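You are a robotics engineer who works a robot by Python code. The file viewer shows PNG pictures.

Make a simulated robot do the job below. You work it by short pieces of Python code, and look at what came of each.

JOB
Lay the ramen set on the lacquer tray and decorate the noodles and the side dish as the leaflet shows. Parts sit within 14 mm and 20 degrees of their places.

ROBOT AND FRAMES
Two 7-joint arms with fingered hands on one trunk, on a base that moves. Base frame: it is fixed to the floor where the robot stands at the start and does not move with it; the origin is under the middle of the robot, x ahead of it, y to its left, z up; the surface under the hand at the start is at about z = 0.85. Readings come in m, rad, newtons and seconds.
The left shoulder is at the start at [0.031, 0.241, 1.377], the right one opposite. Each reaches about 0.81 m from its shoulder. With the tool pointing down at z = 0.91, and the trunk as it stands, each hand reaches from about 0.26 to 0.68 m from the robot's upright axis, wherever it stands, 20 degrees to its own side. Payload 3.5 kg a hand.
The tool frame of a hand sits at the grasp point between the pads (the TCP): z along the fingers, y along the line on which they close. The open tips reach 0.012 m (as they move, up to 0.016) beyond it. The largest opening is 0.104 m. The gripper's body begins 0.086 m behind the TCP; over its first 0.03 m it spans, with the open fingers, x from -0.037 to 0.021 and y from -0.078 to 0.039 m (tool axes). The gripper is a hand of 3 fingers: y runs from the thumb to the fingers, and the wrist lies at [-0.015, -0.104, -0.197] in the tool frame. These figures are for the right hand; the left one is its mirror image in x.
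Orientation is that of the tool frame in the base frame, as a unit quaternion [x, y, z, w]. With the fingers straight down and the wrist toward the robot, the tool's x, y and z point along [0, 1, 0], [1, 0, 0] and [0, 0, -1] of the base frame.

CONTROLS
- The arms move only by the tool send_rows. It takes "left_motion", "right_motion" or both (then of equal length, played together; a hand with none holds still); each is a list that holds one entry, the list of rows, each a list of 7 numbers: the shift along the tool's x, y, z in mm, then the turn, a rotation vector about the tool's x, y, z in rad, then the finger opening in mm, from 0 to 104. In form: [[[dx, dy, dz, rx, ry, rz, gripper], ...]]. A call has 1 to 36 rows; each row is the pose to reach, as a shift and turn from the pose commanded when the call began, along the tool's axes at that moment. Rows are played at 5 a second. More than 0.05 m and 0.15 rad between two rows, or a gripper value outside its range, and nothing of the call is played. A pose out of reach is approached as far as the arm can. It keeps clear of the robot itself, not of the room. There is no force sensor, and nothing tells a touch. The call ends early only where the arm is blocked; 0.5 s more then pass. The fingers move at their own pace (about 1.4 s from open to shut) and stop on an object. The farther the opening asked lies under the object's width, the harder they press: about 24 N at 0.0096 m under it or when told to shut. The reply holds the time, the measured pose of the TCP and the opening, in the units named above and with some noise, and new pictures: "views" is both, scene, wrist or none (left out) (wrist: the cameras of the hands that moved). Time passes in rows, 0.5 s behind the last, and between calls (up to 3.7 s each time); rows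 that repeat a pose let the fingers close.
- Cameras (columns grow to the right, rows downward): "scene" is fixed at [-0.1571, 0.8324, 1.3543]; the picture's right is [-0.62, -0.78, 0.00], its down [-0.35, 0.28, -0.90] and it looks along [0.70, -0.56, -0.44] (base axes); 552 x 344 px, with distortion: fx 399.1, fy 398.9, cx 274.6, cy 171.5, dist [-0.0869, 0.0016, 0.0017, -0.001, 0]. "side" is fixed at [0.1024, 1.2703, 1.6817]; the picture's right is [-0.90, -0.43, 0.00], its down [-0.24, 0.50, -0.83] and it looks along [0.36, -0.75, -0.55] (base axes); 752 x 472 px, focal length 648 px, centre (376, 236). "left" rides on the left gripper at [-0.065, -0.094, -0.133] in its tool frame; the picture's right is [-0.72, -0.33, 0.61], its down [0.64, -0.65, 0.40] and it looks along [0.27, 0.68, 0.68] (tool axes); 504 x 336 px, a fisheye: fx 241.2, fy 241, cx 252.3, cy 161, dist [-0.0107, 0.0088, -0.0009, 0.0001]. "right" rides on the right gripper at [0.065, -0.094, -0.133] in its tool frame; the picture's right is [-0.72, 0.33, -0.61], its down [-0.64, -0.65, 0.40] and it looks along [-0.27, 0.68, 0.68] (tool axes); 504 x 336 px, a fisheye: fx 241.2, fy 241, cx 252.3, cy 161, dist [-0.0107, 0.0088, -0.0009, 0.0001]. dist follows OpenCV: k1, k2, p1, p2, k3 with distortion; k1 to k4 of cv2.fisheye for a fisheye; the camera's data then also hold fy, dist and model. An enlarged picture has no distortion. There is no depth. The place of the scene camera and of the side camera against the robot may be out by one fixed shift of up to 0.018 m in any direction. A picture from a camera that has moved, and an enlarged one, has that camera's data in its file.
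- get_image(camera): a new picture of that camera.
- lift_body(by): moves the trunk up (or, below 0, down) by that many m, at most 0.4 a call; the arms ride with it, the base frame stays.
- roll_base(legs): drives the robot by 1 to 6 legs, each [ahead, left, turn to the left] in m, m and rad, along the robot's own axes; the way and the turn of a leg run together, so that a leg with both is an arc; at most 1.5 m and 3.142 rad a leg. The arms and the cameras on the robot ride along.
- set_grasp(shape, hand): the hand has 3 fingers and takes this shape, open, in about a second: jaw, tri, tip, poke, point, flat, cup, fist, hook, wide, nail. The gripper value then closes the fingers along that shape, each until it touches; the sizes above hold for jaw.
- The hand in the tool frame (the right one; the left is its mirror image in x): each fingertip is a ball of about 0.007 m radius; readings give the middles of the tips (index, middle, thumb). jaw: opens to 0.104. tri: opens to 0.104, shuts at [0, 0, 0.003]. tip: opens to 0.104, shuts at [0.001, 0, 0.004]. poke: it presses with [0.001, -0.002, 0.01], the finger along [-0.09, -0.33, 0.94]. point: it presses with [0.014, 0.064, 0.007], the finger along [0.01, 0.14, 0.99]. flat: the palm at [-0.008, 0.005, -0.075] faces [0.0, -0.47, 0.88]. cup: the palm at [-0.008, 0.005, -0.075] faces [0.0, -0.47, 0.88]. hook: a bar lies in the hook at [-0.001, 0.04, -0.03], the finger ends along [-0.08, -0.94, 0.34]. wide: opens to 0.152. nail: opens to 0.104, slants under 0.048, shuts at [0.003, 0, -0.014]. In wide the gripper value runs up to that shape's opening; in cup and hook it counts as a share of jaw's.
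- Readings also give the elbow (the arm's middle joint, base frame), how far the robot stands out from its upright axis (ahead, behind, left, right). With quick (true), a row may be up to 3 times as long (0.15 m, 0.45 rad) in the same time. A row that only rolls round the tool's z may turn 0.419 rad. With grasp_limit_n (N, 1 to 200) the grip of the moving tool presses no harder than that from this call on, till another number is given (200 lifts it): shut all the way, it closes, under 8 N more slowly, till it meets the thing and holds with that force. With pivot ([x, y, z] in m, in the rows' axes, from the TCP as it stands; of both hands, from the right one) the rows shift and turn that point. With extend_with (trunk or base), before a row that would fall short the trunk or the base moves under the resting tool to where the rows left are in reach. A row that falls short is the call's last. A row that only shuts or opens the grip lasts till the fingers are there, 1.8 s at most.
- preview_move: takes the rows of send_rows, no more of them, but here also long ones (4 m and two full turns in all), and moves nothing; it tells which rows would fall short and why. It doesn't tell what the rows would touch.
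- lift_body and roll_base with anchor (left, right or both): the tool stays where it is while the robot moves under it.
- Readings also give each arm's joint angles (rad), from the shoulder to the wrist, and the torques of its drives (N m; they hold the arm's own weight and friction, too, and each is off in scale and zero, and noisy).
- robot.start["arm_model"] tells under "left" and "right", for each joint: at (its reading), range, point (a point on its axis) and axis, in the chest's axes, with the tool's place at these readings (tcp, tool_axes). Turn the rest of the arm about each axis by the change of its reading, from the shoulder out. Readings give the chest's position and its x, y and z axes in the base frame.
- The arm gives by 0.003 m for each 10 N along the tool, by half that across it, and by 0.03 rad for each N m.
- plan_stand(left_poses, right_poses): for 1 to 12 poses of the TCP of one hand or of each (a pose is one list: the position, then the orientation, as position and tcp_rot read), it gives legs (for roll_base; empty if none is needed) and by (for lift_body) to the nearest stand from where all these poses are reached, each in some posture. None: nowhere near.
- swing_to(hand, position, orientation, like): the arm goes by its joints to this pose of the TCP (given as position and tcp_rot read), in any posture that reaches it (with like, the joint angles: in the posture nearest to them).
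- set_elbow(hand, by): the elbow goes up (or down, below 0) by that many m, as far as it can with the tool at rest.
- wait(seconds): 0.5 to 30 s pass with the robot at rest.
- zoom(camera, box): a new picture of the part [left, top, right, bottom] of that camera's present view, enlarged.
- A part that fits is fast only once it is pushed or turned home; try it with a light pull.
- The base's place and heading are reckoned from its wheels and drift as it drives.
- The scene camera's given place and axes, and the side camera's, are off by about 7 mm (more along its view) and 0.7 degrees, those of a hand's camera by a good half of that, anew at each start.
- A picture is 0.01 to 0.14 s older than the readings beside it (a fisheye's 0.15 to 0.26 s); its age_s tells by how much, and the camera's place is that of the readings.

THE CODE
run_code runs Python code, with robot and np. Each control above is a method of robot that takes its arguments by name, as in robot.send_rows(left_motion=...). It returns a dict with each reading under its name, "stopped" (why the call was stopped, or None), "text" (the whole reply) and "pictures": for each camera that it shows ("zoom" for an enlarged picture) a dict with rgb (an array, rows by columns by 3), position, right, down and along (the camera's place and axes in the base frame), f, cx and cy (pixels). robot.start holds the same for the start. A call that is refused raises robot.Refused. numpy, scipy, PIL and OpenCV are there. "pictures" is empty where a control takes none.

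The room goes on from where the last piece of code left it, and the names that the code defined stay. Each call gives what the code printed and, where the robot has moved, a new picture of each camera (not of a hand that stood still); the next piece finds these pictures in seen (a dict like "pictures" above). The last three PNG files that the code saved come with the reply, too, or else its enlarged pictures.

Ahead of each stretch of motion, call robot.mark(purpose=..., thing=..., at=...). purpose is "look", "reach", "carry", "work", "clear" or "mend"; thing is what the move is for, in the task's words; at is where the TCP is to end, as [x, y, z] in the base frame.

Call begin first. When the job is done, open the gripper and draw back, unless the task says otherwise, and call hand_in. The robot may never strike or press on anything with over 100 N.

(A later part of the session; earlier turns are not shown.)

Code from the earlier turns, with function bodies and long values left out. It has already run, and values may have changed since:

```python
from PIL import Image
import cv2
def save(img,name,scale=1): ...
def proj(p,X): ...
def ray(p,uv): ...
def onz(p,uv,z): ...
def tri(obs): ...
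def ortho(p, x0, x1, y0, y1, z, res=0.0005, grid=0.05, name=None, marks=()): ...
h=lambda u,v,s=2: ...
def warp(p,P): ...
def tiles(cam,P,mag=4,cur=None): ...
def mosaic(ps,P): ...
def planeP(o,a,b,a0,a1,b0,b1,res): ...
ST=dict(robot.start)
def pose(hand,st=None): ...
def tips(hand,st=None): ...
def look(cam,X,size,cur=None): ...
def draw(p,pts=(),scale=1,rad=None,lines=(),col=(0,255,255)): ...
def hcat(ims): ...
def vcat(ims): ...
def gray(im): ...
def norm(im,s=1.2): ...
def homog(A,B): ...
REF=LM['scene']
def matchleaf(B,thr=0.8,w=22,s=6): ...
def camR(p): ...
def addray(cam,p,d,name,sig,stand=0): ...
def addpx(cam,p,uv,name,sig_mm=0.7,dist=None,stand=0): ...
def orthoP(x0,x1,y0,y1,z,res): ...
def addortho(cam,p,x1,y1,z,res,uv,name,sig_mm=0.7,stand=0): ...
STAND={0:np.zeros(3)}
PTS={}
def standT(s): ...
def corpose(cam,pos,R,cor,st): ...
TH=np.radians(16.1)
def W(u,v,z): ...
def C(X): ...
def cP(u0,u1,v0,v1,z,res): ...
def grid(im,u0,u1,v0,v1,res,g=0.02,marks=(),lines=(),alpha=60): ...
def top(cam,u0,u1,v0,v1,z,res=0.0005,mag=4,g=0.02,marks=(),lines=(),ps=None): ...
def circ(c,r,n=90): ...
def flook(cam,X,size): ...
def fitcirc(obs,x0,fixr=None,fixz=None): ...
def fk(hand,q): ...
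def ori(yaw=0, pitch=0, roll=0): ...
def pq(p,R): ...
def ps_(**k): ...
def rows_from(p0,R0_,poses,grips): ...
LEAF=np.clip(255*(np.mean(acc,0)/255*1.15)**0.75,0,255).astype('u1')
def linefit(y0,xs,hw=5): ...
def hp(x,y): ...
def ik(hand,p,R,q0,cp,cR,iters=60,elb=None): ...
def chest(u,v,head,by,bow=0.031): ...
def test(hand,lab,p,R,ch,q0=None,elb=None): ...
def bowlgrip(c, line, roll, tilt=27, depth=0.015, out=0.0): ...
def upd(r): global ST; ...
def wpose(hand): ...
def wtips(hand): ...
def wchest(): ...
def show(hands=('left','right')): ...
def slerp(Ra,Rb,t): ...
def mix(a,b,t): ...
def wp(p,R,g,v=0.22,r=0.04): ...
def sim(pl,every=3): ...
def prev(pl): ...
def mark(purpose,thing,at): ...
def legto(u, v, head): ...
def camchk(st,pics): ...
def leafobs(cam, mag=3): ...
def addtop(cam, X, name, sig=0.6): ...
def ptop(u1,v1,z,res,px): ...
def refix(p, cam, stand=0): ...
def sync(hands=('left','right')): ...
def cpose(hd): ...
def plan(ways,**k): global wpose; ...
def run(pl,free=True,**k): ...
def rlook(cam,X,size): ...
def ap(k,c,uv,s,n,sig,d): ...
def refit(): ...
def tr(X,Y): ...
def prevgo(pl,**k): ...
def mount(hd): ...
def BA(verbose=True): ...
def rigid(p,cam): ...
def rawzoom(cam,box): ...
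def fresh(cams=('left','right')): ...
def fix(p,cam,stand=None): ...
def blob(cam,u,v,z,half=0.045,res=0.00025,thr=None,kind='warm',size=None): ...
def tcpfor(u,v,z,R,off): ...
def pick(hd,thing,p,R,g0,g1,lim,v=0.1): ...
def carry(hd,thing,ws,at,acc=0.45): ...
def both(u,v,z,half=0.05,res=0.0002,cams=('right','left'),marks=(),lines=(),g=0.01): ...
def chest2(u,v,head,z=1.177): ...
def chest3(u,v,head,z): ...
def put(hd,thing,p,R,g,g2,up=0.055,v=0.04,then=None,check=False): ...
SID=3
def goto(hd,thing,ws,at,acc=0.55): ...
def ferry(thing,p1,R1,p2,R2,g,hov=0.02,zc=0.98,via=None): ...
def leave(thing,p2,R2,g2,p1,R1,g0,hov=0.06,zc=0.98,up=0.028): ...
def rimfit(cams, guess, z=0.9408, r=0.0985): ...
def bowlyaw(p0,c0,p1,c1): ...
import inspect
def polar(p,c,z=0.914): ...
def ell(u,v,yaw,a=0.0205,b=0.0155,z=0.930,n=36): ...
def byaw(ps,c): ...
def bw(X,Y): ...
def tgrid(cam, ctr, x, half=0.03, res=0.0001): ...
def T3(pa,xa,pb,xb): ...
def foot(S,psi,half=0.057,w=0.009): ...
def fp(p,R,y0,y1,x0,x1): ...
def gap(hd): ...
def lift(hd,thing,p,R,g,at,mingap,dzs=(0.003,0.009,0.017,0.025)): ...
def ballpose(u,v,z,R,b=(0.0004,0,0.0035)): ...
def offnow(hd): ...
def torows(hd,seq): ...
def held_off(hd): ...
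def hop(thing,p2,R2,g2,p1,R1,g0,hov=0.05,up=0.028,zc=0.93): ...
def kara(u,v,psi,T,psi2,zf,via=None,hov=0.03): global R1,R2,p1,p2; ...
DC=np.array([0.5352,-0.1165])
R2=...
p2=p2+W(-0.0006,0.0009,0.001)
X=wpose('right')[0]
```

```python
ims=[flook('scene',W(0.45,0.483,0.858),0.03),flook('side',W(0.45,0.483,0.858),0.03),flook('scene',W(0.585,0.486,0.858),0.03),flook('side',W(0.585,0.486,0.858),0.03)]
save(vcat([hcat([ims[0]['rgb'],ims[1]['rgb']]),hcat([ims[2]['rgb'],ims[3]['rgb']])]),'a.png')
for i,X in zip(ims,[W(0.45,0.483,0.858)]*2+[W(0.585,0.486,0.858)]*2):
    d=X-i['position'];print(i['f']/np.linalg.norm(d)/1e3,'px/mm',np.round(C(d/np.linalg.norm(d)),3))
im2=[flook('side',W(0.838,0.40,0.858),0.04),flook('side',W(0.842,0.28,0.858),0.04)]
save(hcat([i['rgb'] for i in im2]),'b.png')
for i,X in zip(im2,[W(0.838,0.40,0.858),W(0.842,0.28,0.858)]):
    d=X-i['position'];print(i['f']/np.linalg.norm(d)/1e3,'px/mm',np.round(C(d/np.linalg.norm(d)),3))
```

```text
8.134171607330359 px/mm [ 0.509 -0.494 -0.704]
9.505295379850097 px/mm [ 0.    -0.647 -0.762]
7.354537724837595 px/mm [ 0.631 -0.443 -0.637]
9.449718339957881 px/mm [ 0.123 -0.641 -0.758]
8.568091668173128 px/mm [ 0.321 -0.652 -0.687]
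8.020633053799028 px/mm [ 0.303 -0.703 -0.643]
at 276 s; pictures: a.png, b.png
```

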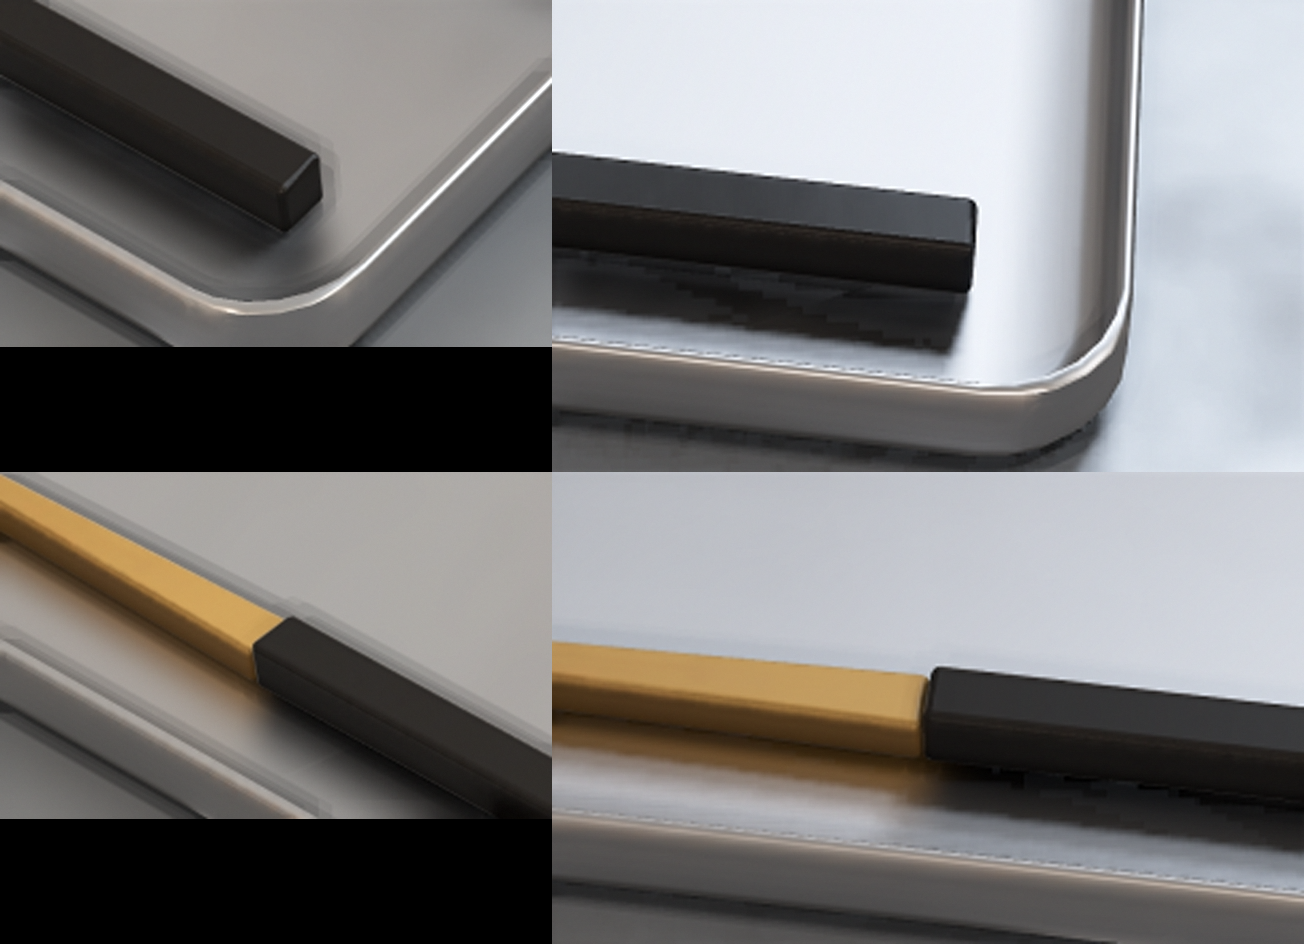

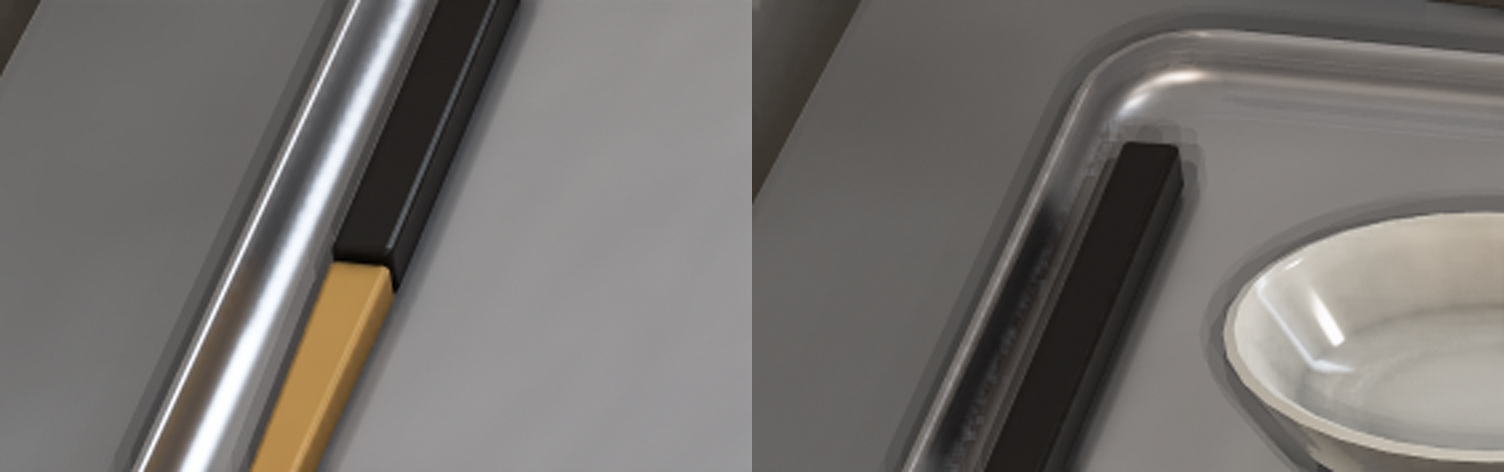

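```python
cp_,cR_=wchest();print(np.round(C(cp_),3));x,y,a_=ST['robot x, y, heading'];A,t=standT(STAND[SID]);print(np.round(C(A@[x,y,0]+t),3),np.degrees(a_+STAND[SID][2]-TH))
qL=np.array(ST['left_joint angles']);print(np.round(C(ik('left',*wpose('left'),qL,cp_,cR_)[3]),3))
POSES=[('spoon pick',0.735,0.301,0.88,-90,0,0),('spoon put',0.42,-0.118,0.88,0,0,0),('rest pick',0.729,0.345,0.867,-90,0,0),('rest put',0.3615,0.136,0.867,-90,0,0),
 ('A pick',0.535,0.485,0.866,-90,0,0),('A put',0.3677,0.055,0.872,0,0,0),('B rake',0.835,0.355,0.872,0,0,0),('B pick',0.80,0.355,0.866,0,0,0),('B put',0.355,0.055,0.872,0,0,0)]
def testst(u,v,h,z,verbose=True):
    cp,cR=chest3(u,v,h,z);out=[]
    for nm,a,b,c,psi,pi,ro in POSES:
        q,ep,er,P=ik('left',W(a,b,c),ori(psi,pi,ro),qL,cp,cR,iters=120,elb=1.12)
        q,ep,er,P=ik('left',W(a,b,c),ori(psi,pi,ro),q,cp,cR,iters=60)
        wl=cR.T@(P[5]-cp);cam=cR.T@(W(a,b,c)+ori(psi,pi,ro)@[-0.065,-0.094,-0.133]-cp)
        if verbose:print('  %-10s err %.3f %.2f'%(nm,ep,er),'q',np.round(q,2),'elb',np.round(C(P[3]),2),'wrist(chest)',np.round(wl,2),'cam',np.round(cam,2))
for st in [(0.0,0.17,-20,1.177),(0.0,0.22,-30,1.177),(0.01,0.25,-20,1.177)]:
    print(st);testst(*st)
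```

```text
[0.045 0.11  1.179]
[-0.008  0.095  0.   ] 15.270547727858274
[[1.900e-02 2.820e-01 1.176e+00]
 [1.000e-03 3.470e-01 1.176e+00]
 [3.200e-02 4.320e-01 1.172e+00]
 [1.320e-01 6.200e-01 1.166e+00]
 [2.140e-01 5.770e-01 1.176e+00]
 [3.450e-01 4.420e-01 1.197e+00]
 [3.720e-01 4.230e-01 1.153e+00]]
(0.0, 0.17, -20, 1.177)
  spoon pick err 0.025 0.01 q [ 1.54  0.41 -0.96  0.03  1.66 -1.47 -1.7 ] elb [0.45 0.37 1.14] wrist(chest) [ 0.56  0.47 -0.01] cam [ 0.52  0.44 -0.09]
  spoon put  err 0.000 0.00 q [ 1.54 -0.3  -1.71  1.21  0.83 -1.64  1.9 ] elb [0.37 0.17 1.12] wrist(chest) [ 0.35 -0.15 -0.05] cam [ 0.39 -0.22 -0.11]
  rest pick  err 0.024 0.01 q [ 1.5   0.51 -1.03  0.09  1.77 -1.49 -1.74] elb [0.45 0.39 1.13] wrist(chest) [ 0.54  0.5  -0.03] cam [ 0.5   0.48 -0.1 ]
  rest put   err 0.000 0.00 q [ 1.48  0.92 -1.76  2.33  1.   -0.78  0.33] elb [0.41 0.51 1.12] wrist(chest) [ 0.29  0.19 -0.07] cam [ 0.23  0.16 -0.14]
  A pick     err 0.000 0.00 q [ 0.65  1.51 -0.81  1.48  2.23 -1.14 -1.53] elb [0.29 0.64 1.15] wrist(chest) [ 0.33  0.58 -0.06] cam [ 0.27  0.55 -0.14]
  A put      err 0.000 0.00 q [ 1.57  0.14 -1.83  2.11  0.83 -1.87  2.32] elb [0.44 0.28 1.12] wrist(chest) [ 0.24 -0.   -0.07] cam [ 0.29 -0.08 -0.13]
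  B rake     err 0.006 0.00 q [ 1.53  0.48 -1.61  0.28  1.52 -0.74  0.22] elb [0.45 0.38 1.12] wrist(chest) [ 0.57  0.44 -0.02] cam [ 0.62  0.37 -0.08]
  B pick     err 0.000 0.00 q [ 1.49  0.73 -1.53  0.82  1.16 -0.8   0.61] elb [0.44 0.46 1.12] wrist(chest) [ 0.54  0.43 -0.03] cam [ 0.59  0.35 -0.09]
  B put      err 0.000 0.00 q [ 1.57  0.11 -1.84  2.12  0.85 -1.89  2.36] elb [0.43 0.27 1.12] wrist(chest) [ 0.23 -0.01 -0.07] cam [ 0.28 -0.08 -0.13]
(0.0, 0.22, -30, 1.177)
  spoon pick err 0.000 0.00 q [ 1.46  0.8  -1.35  0.55  2.1  -1.3  -1.45] elb [0.48 0.45 1.12] wrist(chest) [ 0.51  0.54 -0.02] cam [ 0.46  0.49 -0.1 ]
  spoon put  err 0.000 0.00 q [ 1.55 -0.23 -1.69  1.13  0.84 -1.66  1.93] elb [0.38 0.17 1.12] wrist(chest) [ 0.39 -0.12 -0.04] cam [ 0.45 -0.19 -0.1 ]
  rest pick  err 0.000 0.00 q [ 1.45  0.88 -1.46  0.56  2.23 -1.29 -1.54] elb [0.47 0.47 1.12] wrist(chest) [ 0.49  0.57 -0.04] cam [ 0.43  0.52 -0.11]
  rest put   err 0.000 0.00 q [ 1.47  0.97 -1.76  2.39  0.84 -0.83  0.56] elb [0.46 0.5  1.12] wrist(chest) [ 0.28  0.21 -0.07] cam [ 0.22  0.16 -0.15]
  A pick     err 0.000 0.00 q [ 2.28  1.88 -2.31  1.68  2.03 -1.18 -1.36] elb [0.29 0.67 1.12] wrist(chest) [ 0.25  0.59 -0.08] cam [ 0.2   0.55 -0.15]
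  A put      err 0.000 0.00 q [ 1.57  0.18 -1.81  2.07  0.88 -1.91  2.41] elb [0.46 0.27 1.12] wrist(chest) [ 0.26  0.   -0.07] cam [ 0.32 -0.06 -0.13]
  B rake     err 0.000 0.00 q [ 1.46  0.86 -1.45  0.8   1.13 -0.84  0.63] elb [0.47 0.47 1.12] wrist(chest) [ 0.51  0.5  -0.03] cam [ 0.57  0.43 -0.09]
  B pick     err 0.000 0.00 q [ 1.41  1.   -1.44  1.11  1.   -0.89  0.84] elb [0.46 0.51 1.12] wrist(chest) [ 0.48  0.48 -0.04] cam [ 0.54  0.41 -0.1 ]
  B put      err 0.000 0.00 q [ 1.57  0.15 -1.82  2.08  0.9  -1.93  2.45] elb [0.45 0.26 1.12] wrist(chest) [ 0.25 -0.   -0.07] cam [ 0.31 -0.07 -0.13]
(0.01, 0.25, -20, 1.177)
  spoon pick err 0.016 0.00 q [ 1.47  0.41 -1.07  0.33  1.76 -1.35 -1.44] elb [0.46 0.45 1.12] wrist(chest) [ 0.58  0.39 -0.01] cam [ 0.53  0.36 -0.08]
  spoon put  err 0.060 0.10 q [ 1.47 -0.4  -1.61  0.95  0.72 -1.61  1.83] elb [0.36 0.23 1.11] wrist(chest) [ 0.37 -0.17 -0.04] cam [ 0.41 -0.3  -0.1 ]
  rest pick  err 0.011 0.00 q [ 1.52  0.35 -1.14  0.03  1.86 -1.41 -1.67] elb [0.46 0.43 1.13] wrist(chest) [ 0.57  0.43 -0.03] cam [ 0.52  0.4  -0.1 ]
  rest put   err 0.000 0.00 q [ 1.54  0.61 -1.78  2.18  0.94 -0.82  0.54] elb [0.46 0.5  1.12] wrist(chest) [ 0.31  0.12 -0.07] cam [ 0.25  0.08 -0.14]
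  A pick     err 0.000 0.00 q [ 0.53  1.41 -0.6   1.7   2.01 -1.08 -1.22] elb [0.31 0.71 1.12] wrist(chest) [ 0.35  0.5  -0.06] cam [ 0.29  0.47 -0.14]
  A put      err 0.000 0.00 q [ 1.56 -0.09 -1.79  1.79  0.87 -1.83  2.25] elb [0.42 0.3  1.12] wrist(chest) [ 0.26 -0.08 -0.07] cam [ 0.3  -0.15 -0.13]
  B rake     err 0.001 0.00 q [ 1.52  0.3  -1.4   0.2   1.22 -0.78  0.34] elb [0.46 0.41 1.12] wrist(chest) [ 0.59  0.36 -0.02] cam [ 0.64  0.29 -0.08]
  B pick     err 0.000 0.00 q [ 1.52  0.61 -1.57  0.86  1.05 -0.87  0.82] elb [0.46 0.5  1.12] wrist(chest) [ 0.56  0.35 -0.03] cam [ 0.61  0.28 -0.09]
  B put      err 0.000 0.00 q [ 1.56 -0.12 -1.8   1.81  0.88 -1.84  2.28] elb [0.41 0.29 1.12] wrist(chest) [ 0.25 -0.09 -0.07] cam [ 0.29 -0.16 -0.13]
at 276 s; pictures: none, as the robot has not moved
```

```python
pR0,RR0=cpose('right');Rr2=ori(55,0,0);pr2=W(0.49,-0.16,1.0)
pl_=plan({'right':[wp(pR0+[0,0,0.03],RR0,30,v=0.08,r=0.01),wp(W(0.53,-0.122,0.96),slerp(RR0,Rr2,0.12),30,v=0.18,r=0.02),wp(pr2,Rr2,30)]})
if prev(pl_):
    mark('clear','karaage',pr2);r=run(pl_)
show();fresh()
save(hcat([flook('right',W(DC[0],DC[1],0.88),0.16)['rgb'],flook('side',W(DC[0],DC[1],0.885),0.1)['rgb']]),'b.png')
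save(both(DC[0],DC[1],0.9015,half=0.05,res=0.0002,cams=('right','side'),marks=[tuple(DC)]),'a.png')
leg=legto(0.003,0.207,-30);print(leg)
```

```text
15 rows: every row is in reach
right 15 rows; off mm [-1.3 -0.3 -0.6] deg [-0.3  0.3  0.2] w 0.0313 elb [ 0.211 -0.41   1.175]
t 279.9 stopped None base [-0.0337, 0.0876, 0.556] chest [0.045 0.109 1.175] bow 8.8
  left [0.422  0.3703 1.    ] yaw -35.1 z [ 0.001  0.003 -1.   ] jaw w 0.0391 elbow [0.134 0.621 1.162] q [ 1.65  0.95 -1.4   2.02  1.45 -1.06  0.21]
    tips [[-5.6, 26.7, 4.1], [12.4, 26.8, 4.0], [0.1, -27.7, 3.3]] tq [11.16, -0.08, 6.5, 0.58, -0.07, 0.59, 0.0]
  right [ 0.4887 -0.1603  0.9994] yaw 54.8 z [-0.001  0.007 -1.   ] tip w 0.0313 elbow [ 0.211 -0.41   1.175] q [ 1.74  1.65 -1.5   2.08  1.8  -1.03 -0.31]
    tips [[0.9, 22.0, 3.9], [-8.5, -3.6, -46.7], [-1.2, -22.9, 3.1]] tq [4.72, -0.43, 5.44, -0.95, 0.13, 0.59, 0.25]
[-0.003967913616507154, 0.11555118349076661, -0.7901201120323647]
at 280 s; pictures: scene, right, side, b.png, a.png
```

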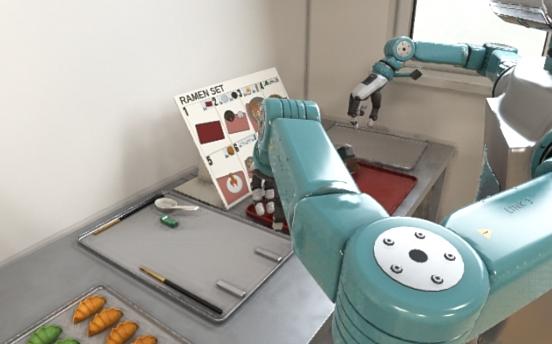

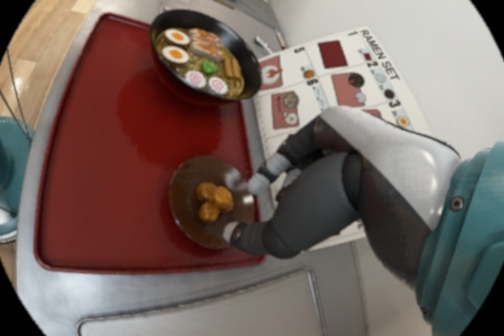

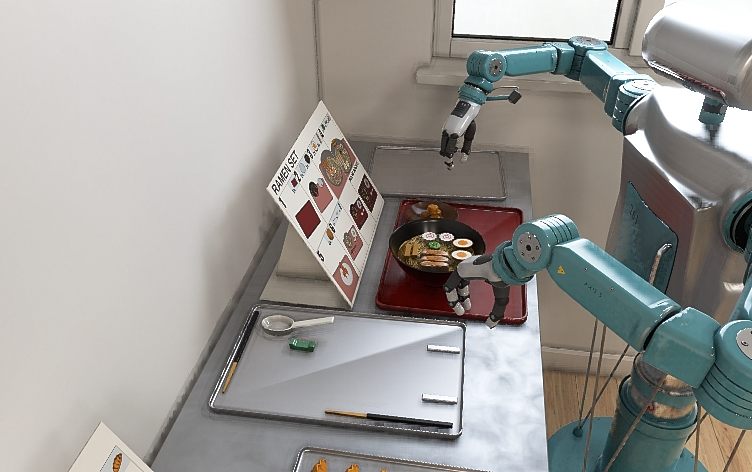

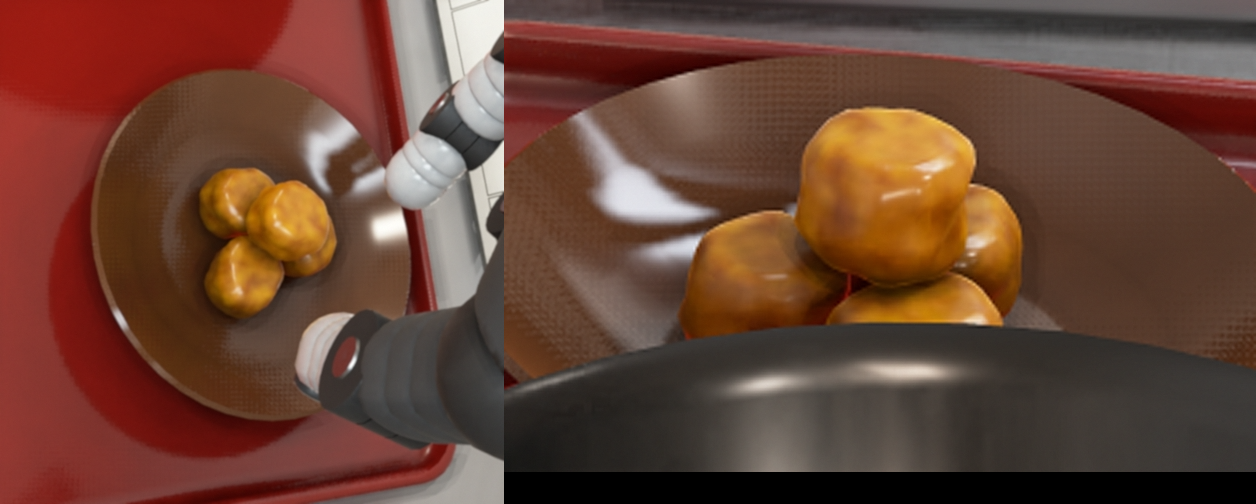

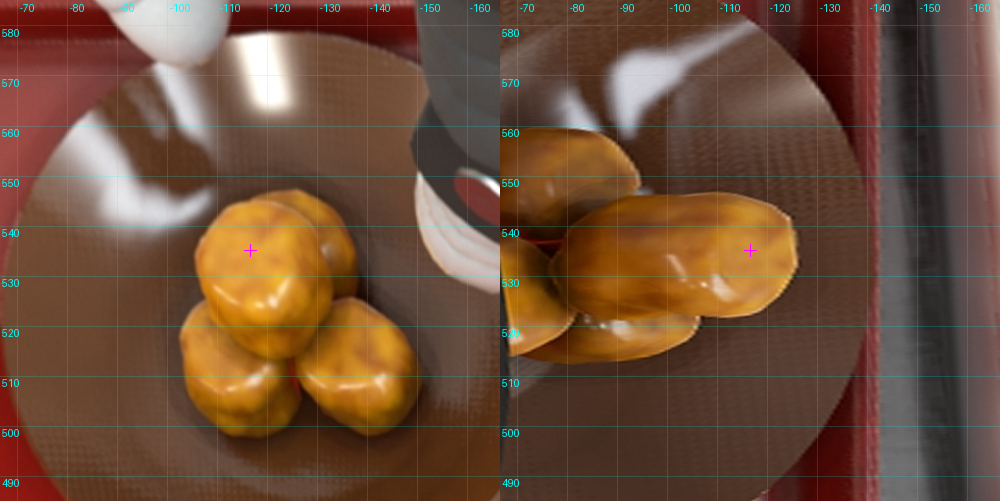

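```python
mark('reach','spoon',W(0.735,0.301,0.88))
r=upd(robot.roll_base(legs=[leg]));print(r['stopped'])
STAND[4]=STAND[3].copy();SID=4;sync();fresh();show()
print(leafobs('right'),leafobs('left',4));BA(False);print(np.round(STAND[4],4));fresh();show()
x,y,a_=ST['robot x, y, heading'];A,t=standT(STAND[SID]);print(np.round(C(A@[x,y,0]+t),3),np.degrees(a_+STAND[SID][2]-TH))
```

```text
None
t 282.4 stopped None base [-0.0583, 0.2018, -0.252] chest [0.05  0.183 1.175] bow 8.8
  left [0.499  0.0912 0.9994] yaw -81.4 z [ 0.     0.002 -1.   ] jaw w 0.0391 elbow [0.479 0.469 1.163] q [ 1.65  0.95 -1.4   2.02  1.45 -1.06  0.21]
    tips [[-5.6, 26.7, 4.1], [12.4, 26.8, 4.0], [0.1, -27.7, 3.3]] tq [10.7, 0.67, 6.4, 0.81, -0.11, 0.66, 0.02]
  right [ 0.1632 -0.3237  1.    ] yaw 8.6 z [ 0.003  0.005 -1.   ] tip w 0.0313 elbow [-0.21  -0.293  1.175] q [ 1.74  1.65 -1.5   2.08  1.8  -1.03 -0.31]
    tips [[0.9, 22.0, 3.9], [-8.5, -3.6, -46.7], [-1.2, -22.9, 3.1]] tq [5.01, -0.86, 5.38, -0.86, 0.18, 0.58, 0.23]
Traceback (most recent call last):
  File "code147", line 4, in <module>
    print(leafobs('right'),leafobs('left',4));BA(False);print(np.round(STAND[4],4));fresh();show()
          ~~~~~~~^^^^^^^^^
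  File "code26", line 13, in leafobs
    m,n=matchleaf(M)
        ~~~~~~~~~^^^
  File "code10", line 18, in matchleaf
    for i,(x,y) in enumerate(fp):
                   ~~~~~~~~~^^^^
TypeError: 'function' object is not iterable
at 282 s; pictures: scene, right, left, side, 1133_zoom.png, 1134_zoom.png
```

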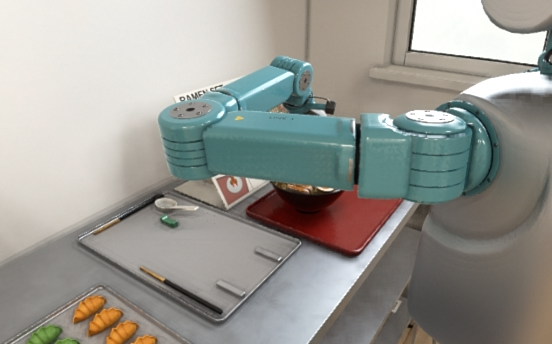

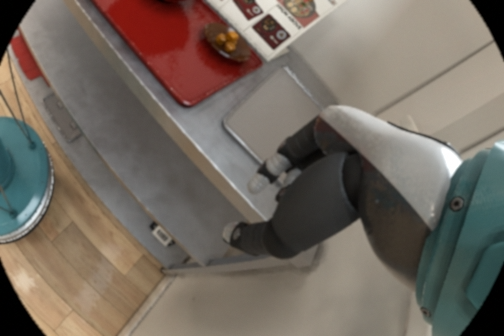

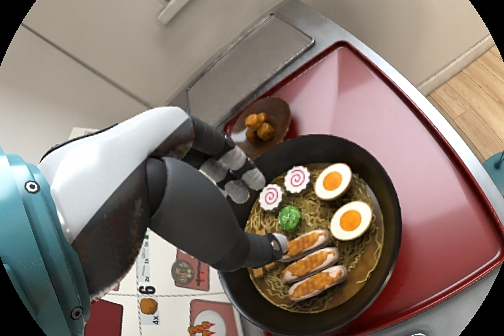

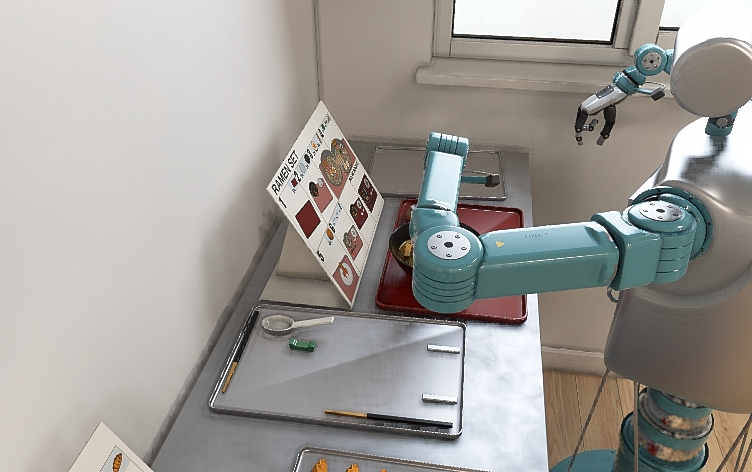

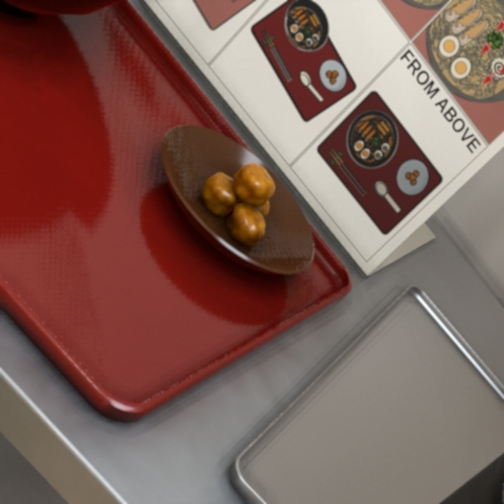

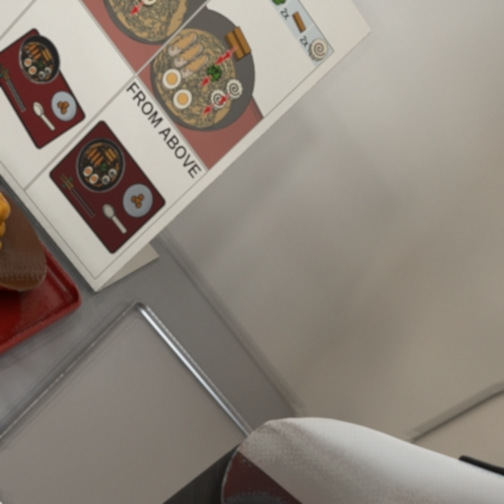

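```python
footpr=fp
fp=cv2.goodFeaturesToTrack(cv2.GaussianBlur(gray(REF),(0,0),2),70,0.03,55,blockSize=15)[:,0].round().astype(int)
fp=np.array([q for q in fp if 40<q[0]<1050 and 45<q[1]<760 and not(q[0]<220 and q[1]>650)]);print(len(fp))
res=[]
for cam,mag in (('right',3),('left',3)):
    try:res.append(leafobs(cam,mag))
    except Exception as e:res.append(repr(e)[:80])
print(res)
if any(isinstance(k,int) and k>4 for k in res):BA(False)
print(np.round(STAND[3],4),np.round(STAND[4],4));fresh()
save(hcat([both(0.5085,0.09,0.921,half=0.1,res=0.0003,cams=('left',),marks=[(0.4922,0.0357),(0.5288,0.0387),(0.569,0.0955)]),both(0.47,-0.11,0.864,half=0.17,res=0.0005,cams=('right',),g=0.02,lines=[[(0.321,-0.203),(0.619,-0.203),(0.619,0.216),(0.321,0.216),(0.321,-0.203)]])]),'a.png')
```

```text
64
[24, 12]
[-0.0008  0.0011 -0.0086] [ 0.004  -0.0024  0.009 ]
at 282 s; pictures: a.png
```

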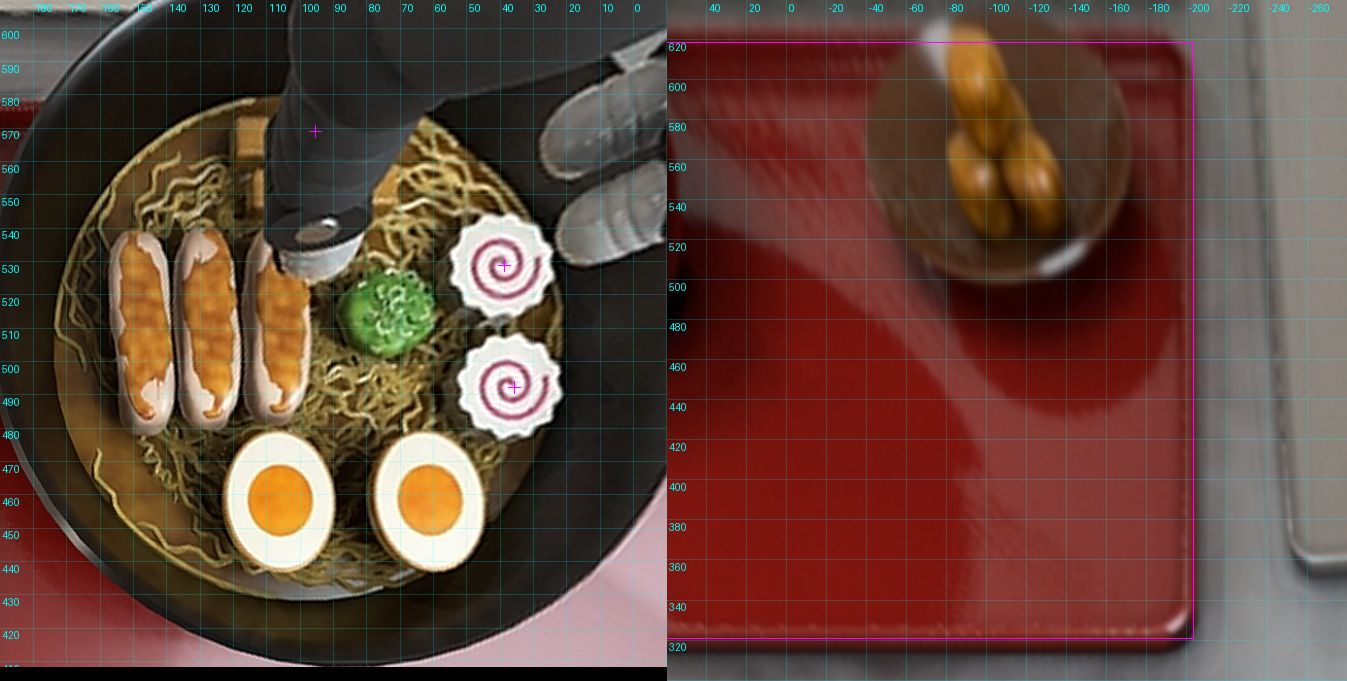

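```python
sa=flook('side',W(0.75,0.30,0.872),0.105);sb=flook('scene',W(0.75,0.30,0.872),0.09)
I=lambda p,s:np.array(Image.fromarray(p['rgb']).resize((int(p['rgb'].shape[1]*s),int(p['rgb'].shape[0]*s)),Image.BICUBIC))
save(I(sa,1.6),'a.png');save(I(sb,2),'b.png')
```

```text
at 282 s; pictures: a.png, b.png
```

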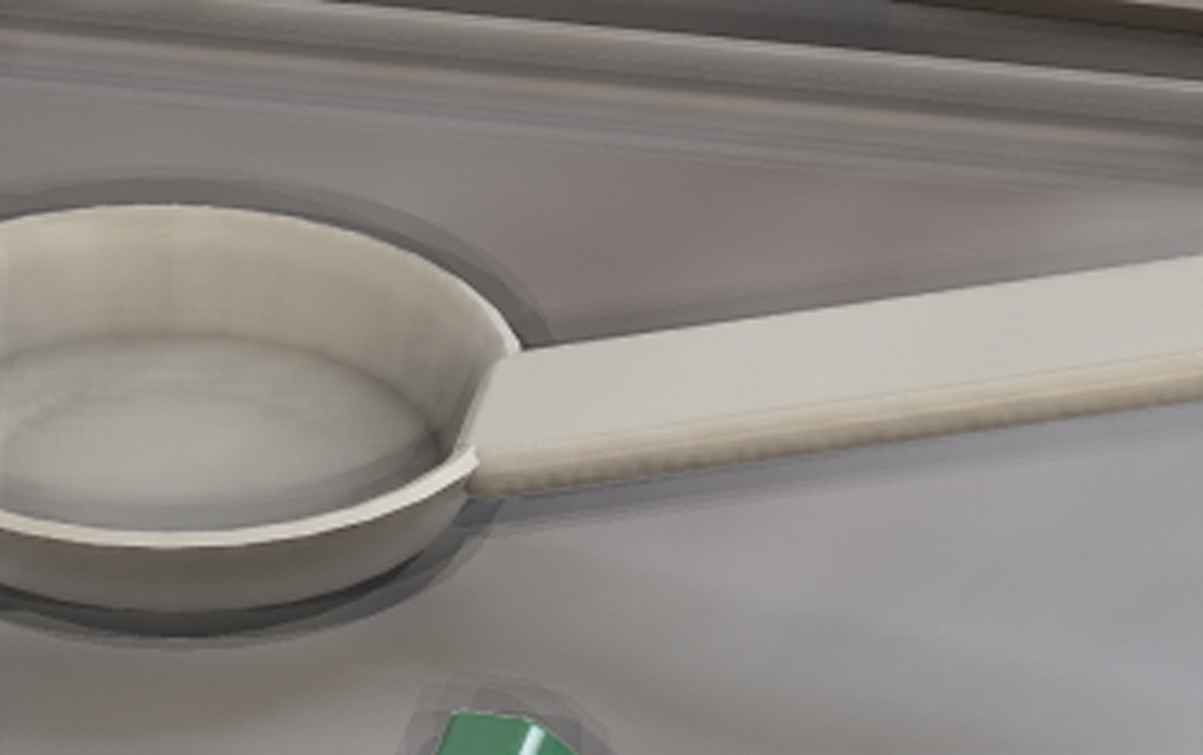

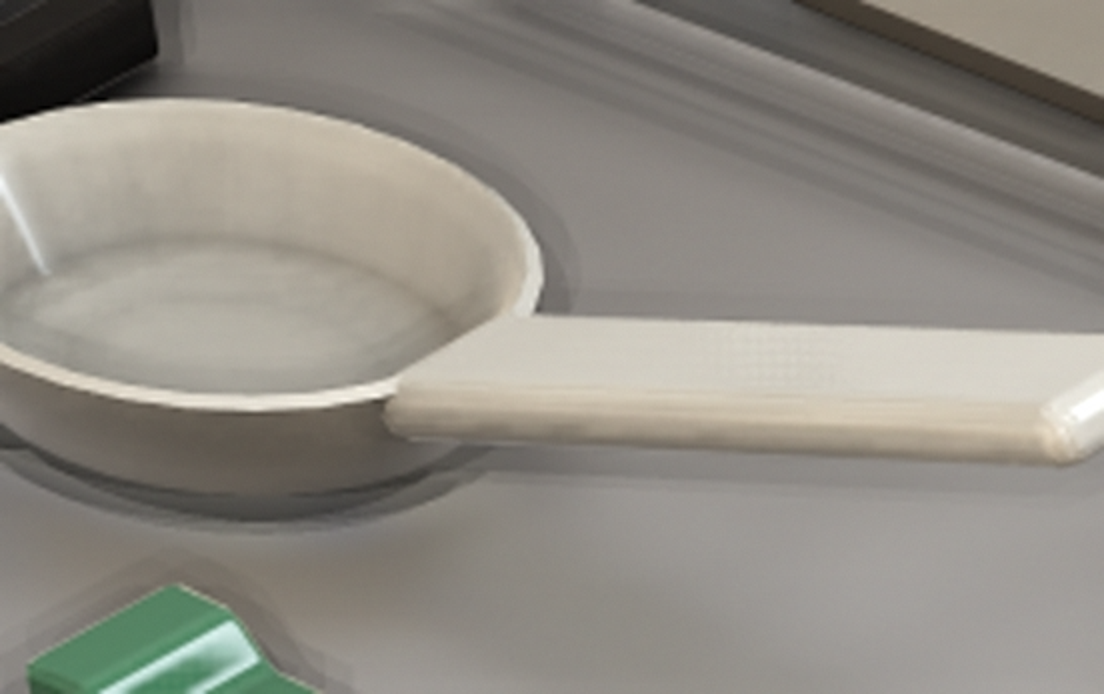

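```python
sa2=flook('side',W(0.70,0.30,0.885),0.05);sb2=flook('scene',W(0.70,0.30,0.885),0.05)
save(hcat([I(sa2,1),I(sb2,1.36)]),'a.png')
for nm,o in dict(rootR=[(sa,np.array([520,351])/1.6),(sb,np.array([532,317])/2)],rootL=[(sa,np.array([474,450])/1.6),(sb,np.array([398,378])/2)]).items():
    X_,e=tri(o);print(nm,np.round(C(X_),4),e)
print(np.round(C(PTS['spE']),4),np.round(C(PTS['rf']),4))
save(hcat([grid(warp(flook(c,W(0.79,0.30,0.87),0.12),cP(0.75,0.83,0.26,0.34,0.8695,0.00016))[0],0.75,0.83,0.26,0.34,0.00016,0.01,(),(),alpha=45) for c in ('side','scene')]),'b.png')
```

```text
rootR [0.7589 0.2948 0.8692] [0. 0.]
rootL [0.7589 0.309  0.8704] [0. 0.]
[0.6809 0.3025 0.8934] [0.7526 0.346  0.8685]
at 282 s; pictures: a.png, b.png
```

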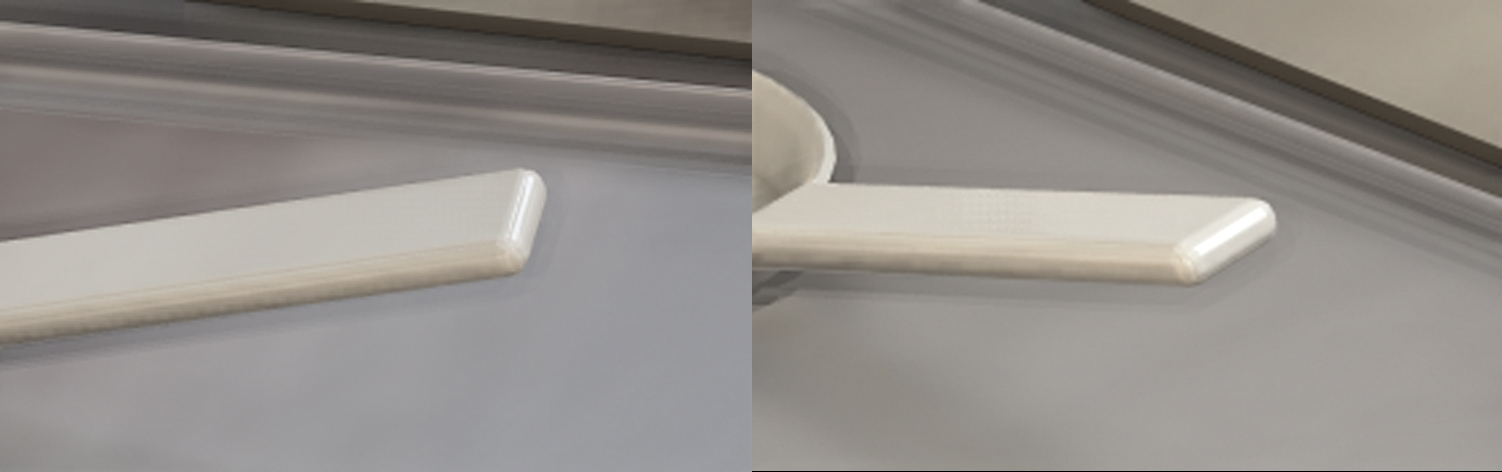

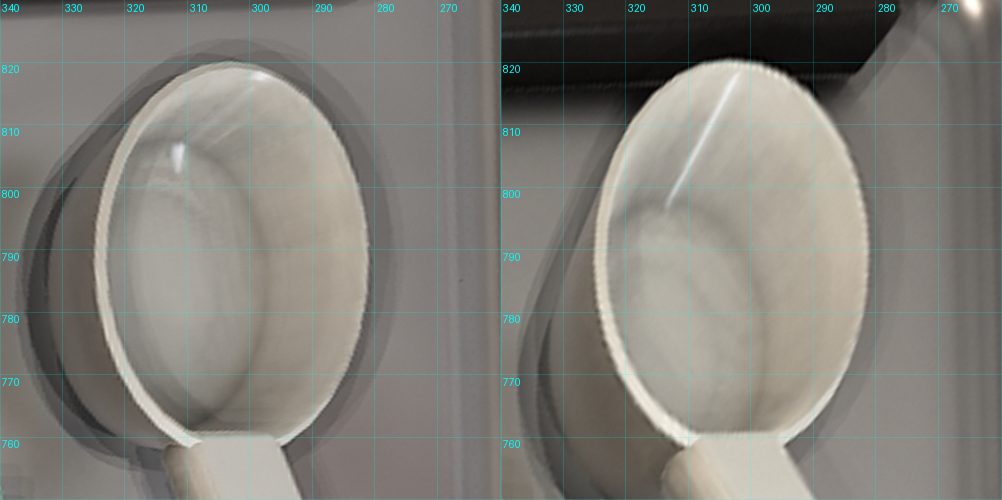

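```python
pL0,RL0=cpose('left')
for roll in (-3,-7):
    R1=ori(-90,0,roll);p1=W(0.734,0.3022,0.877)
    ws=[wp(W(0.60,0.27,0.985),slerp(RL0,R1,0.6),28,r=0.08),wp(p1+[0,0,0.04],R1,26),wp(p1,R1,26)]
    pl_=plan({'left':ws});prev(pl_);sim(pl_,3)
```

```text
11 rows: every row is in reach
left 2 [0.543 0.169 0.993] g35 err 0.000 0.00 q [ 1.61  1.16 -1.37  1.95  1.67 -1.04 -0.16] elb [0.45 0.53 1.16] wr [0.55 0.27 1.19]
left 5 [0.618 0.265 0.974] g28 err 0.000 0.00 q [ 1.54  1.27 -1.34  1.61  1.96 -1.14 -0.73] elb [0.43 0.56 1.16] wr [0.63 0.37 1.17]
left 8 [0.722 0.299 0.917] g26 err 0.000 0.00 q [ 1.5   0.92 -1.33  0.74  2.07 -1.36 -1.3 ] elb [0.48 0.47 1.13] wr [0.75 0.4  1.11]
left 10 [0.734 0.302 0.877] g26 err 0.000 0.00 q [ 1.47  0.75 -1.32  0.39  2.09 -1.4  -1.51] elb [0.48 0.42 1.12] wr [0.76 0.41 1.07]
11 rows: left hand would fall short: row 10, 11 (row 10: the arm is stretched; short by 0.016 m and 0.0 rad; the last pose is in reach with the trunk moved by -0.15 m; with extend_with the robot looks for a place from which the rows are in reach)
left 2 [0.543 0.169 0.993] g35 err 0.000 0.00 q [ 1.61  1.16 -1.36  1.93  1.69 -1.05 -0.17] elb [0.45 0.53 1.16] wr [0.55 0.27 1.19]
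left 5 [0.618 0.265 0.974] g28 err 0.000 0.00 q [ 1.54  1.25 -1.34  1.56  1.99 -1.18 -0.74] elb [0.43 0.56 1.16] wr [0.64 0.37 1.17]
left 8 [0.722 0.299 0.917] g26 err 0.000 0.00 q [ 1.53  0.82 -1.34  0.53  2.08 -1.47 -1.36] elb [0.48 0.44 1.13] wr [0.76 0.4  1.11]
left 10 [0.734 0.302 0.877] g26 err 0.012 0.00 q [ 1.51  0.6  -1.2   0.08  1.96 -1.54 -1.6 ] elb [0.49 0.38 1.13] wr [0.76 0.41 1.07]
at 282 s; pictures: scene, side
```

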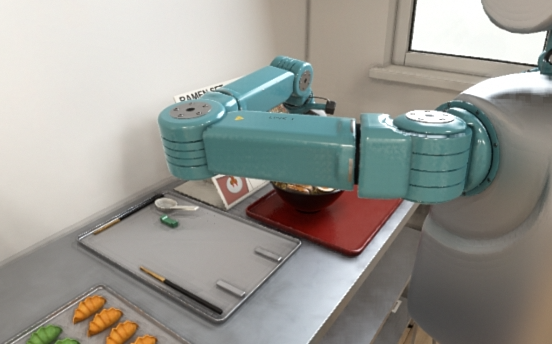

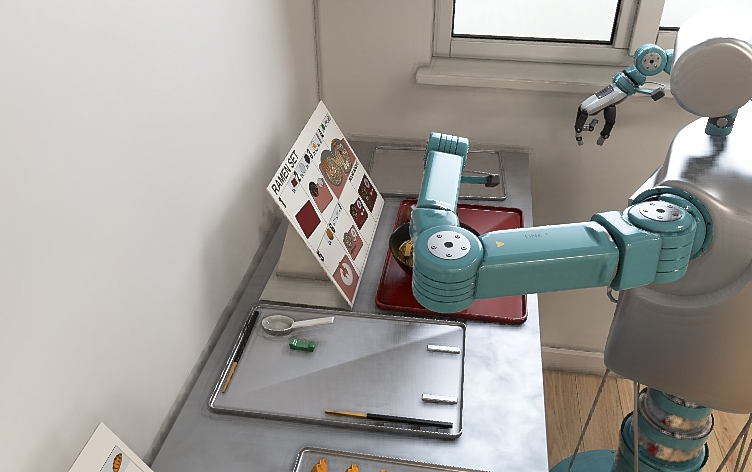

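```python
R1=ori(-90,0,-2);p1=W(0.732,0.3022,0.878)
ws=[wp(W(0.60,0.27,0.985),slerp(RL0,R1,0.6),28,r=0.08),wp(p1+[0,0,0.036],R1,26)]
goto('left','spoon',ws,p1);show(['left']);fresh()
tp=np.array(wtips('left'));print(np.round(C(tp),4))
a=flook('side',W(0.735,0.305,0.89),0.11);b=flook('left',W(0.735,0.305,0.89),0.13);c_=flook('scene',W(0.735,0.305,0.89),0.1)
down=np.array([t+[0,0,-k*0.006] for t in tp for k in range(0,7)])
hl=[[W(0.759,v,0.870),W(0.681,v+0.0005,0.893)] for v in (0.2945,0.3095)]
save(hcat([draw(a,down,1,lines=hl),draw(b,down,1,lines=hl),draw(c_,down,1,lines=hl)]),'b.png')
save(both(0.765,0.315,0.8698,half=0.065,res=0.00022,cams=('left','side')),'a.png')
```

```text
10 rows: every row is in reach
left 10 rows; off mm [ 1.  -1.  -0.6] deg [-0.2  0.1 -0. ] w 0.0278 elb [0.478 0.452 1.13 ]
   q [ 1.49  0.86 -1.27  0.62  2.03 -1.39 -1.37] tips [[-5.9, 20.1, 3.8], [11.0, 20.1, 4.5], [-0.2, -20.2, 1.9]]
t 284.8 stopped None base [-0.0583, 0.2019, -0.252] chest [0.051 0.179 1.176] bow 8.8
  left [0.733  0.3012 0.9134] yaw -90.0 z [-0.033 -0.004 -0.999] jaw w 0.0278 elbow [0.478 0.452 1.13 ] q [ 1.49  0.86 -1.27  0.62  2.03 -1.39 -1.37]
    tips [[-5.9, 20.1, 3.8], [11.0, 20.1, 4.5], [-0.2, -20.2, 1.9]] tq [13.91, 2.69, 3.62, 1.38, 0.47, 0.11, 0.02]
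[[0.727  0.2811 0.9099]
 [0.7438 0.2811 0.9086]
 [0.7327 0.3214 0.9114]]
at 285 s; pictures: scene, left, side, b.png, a.png
```

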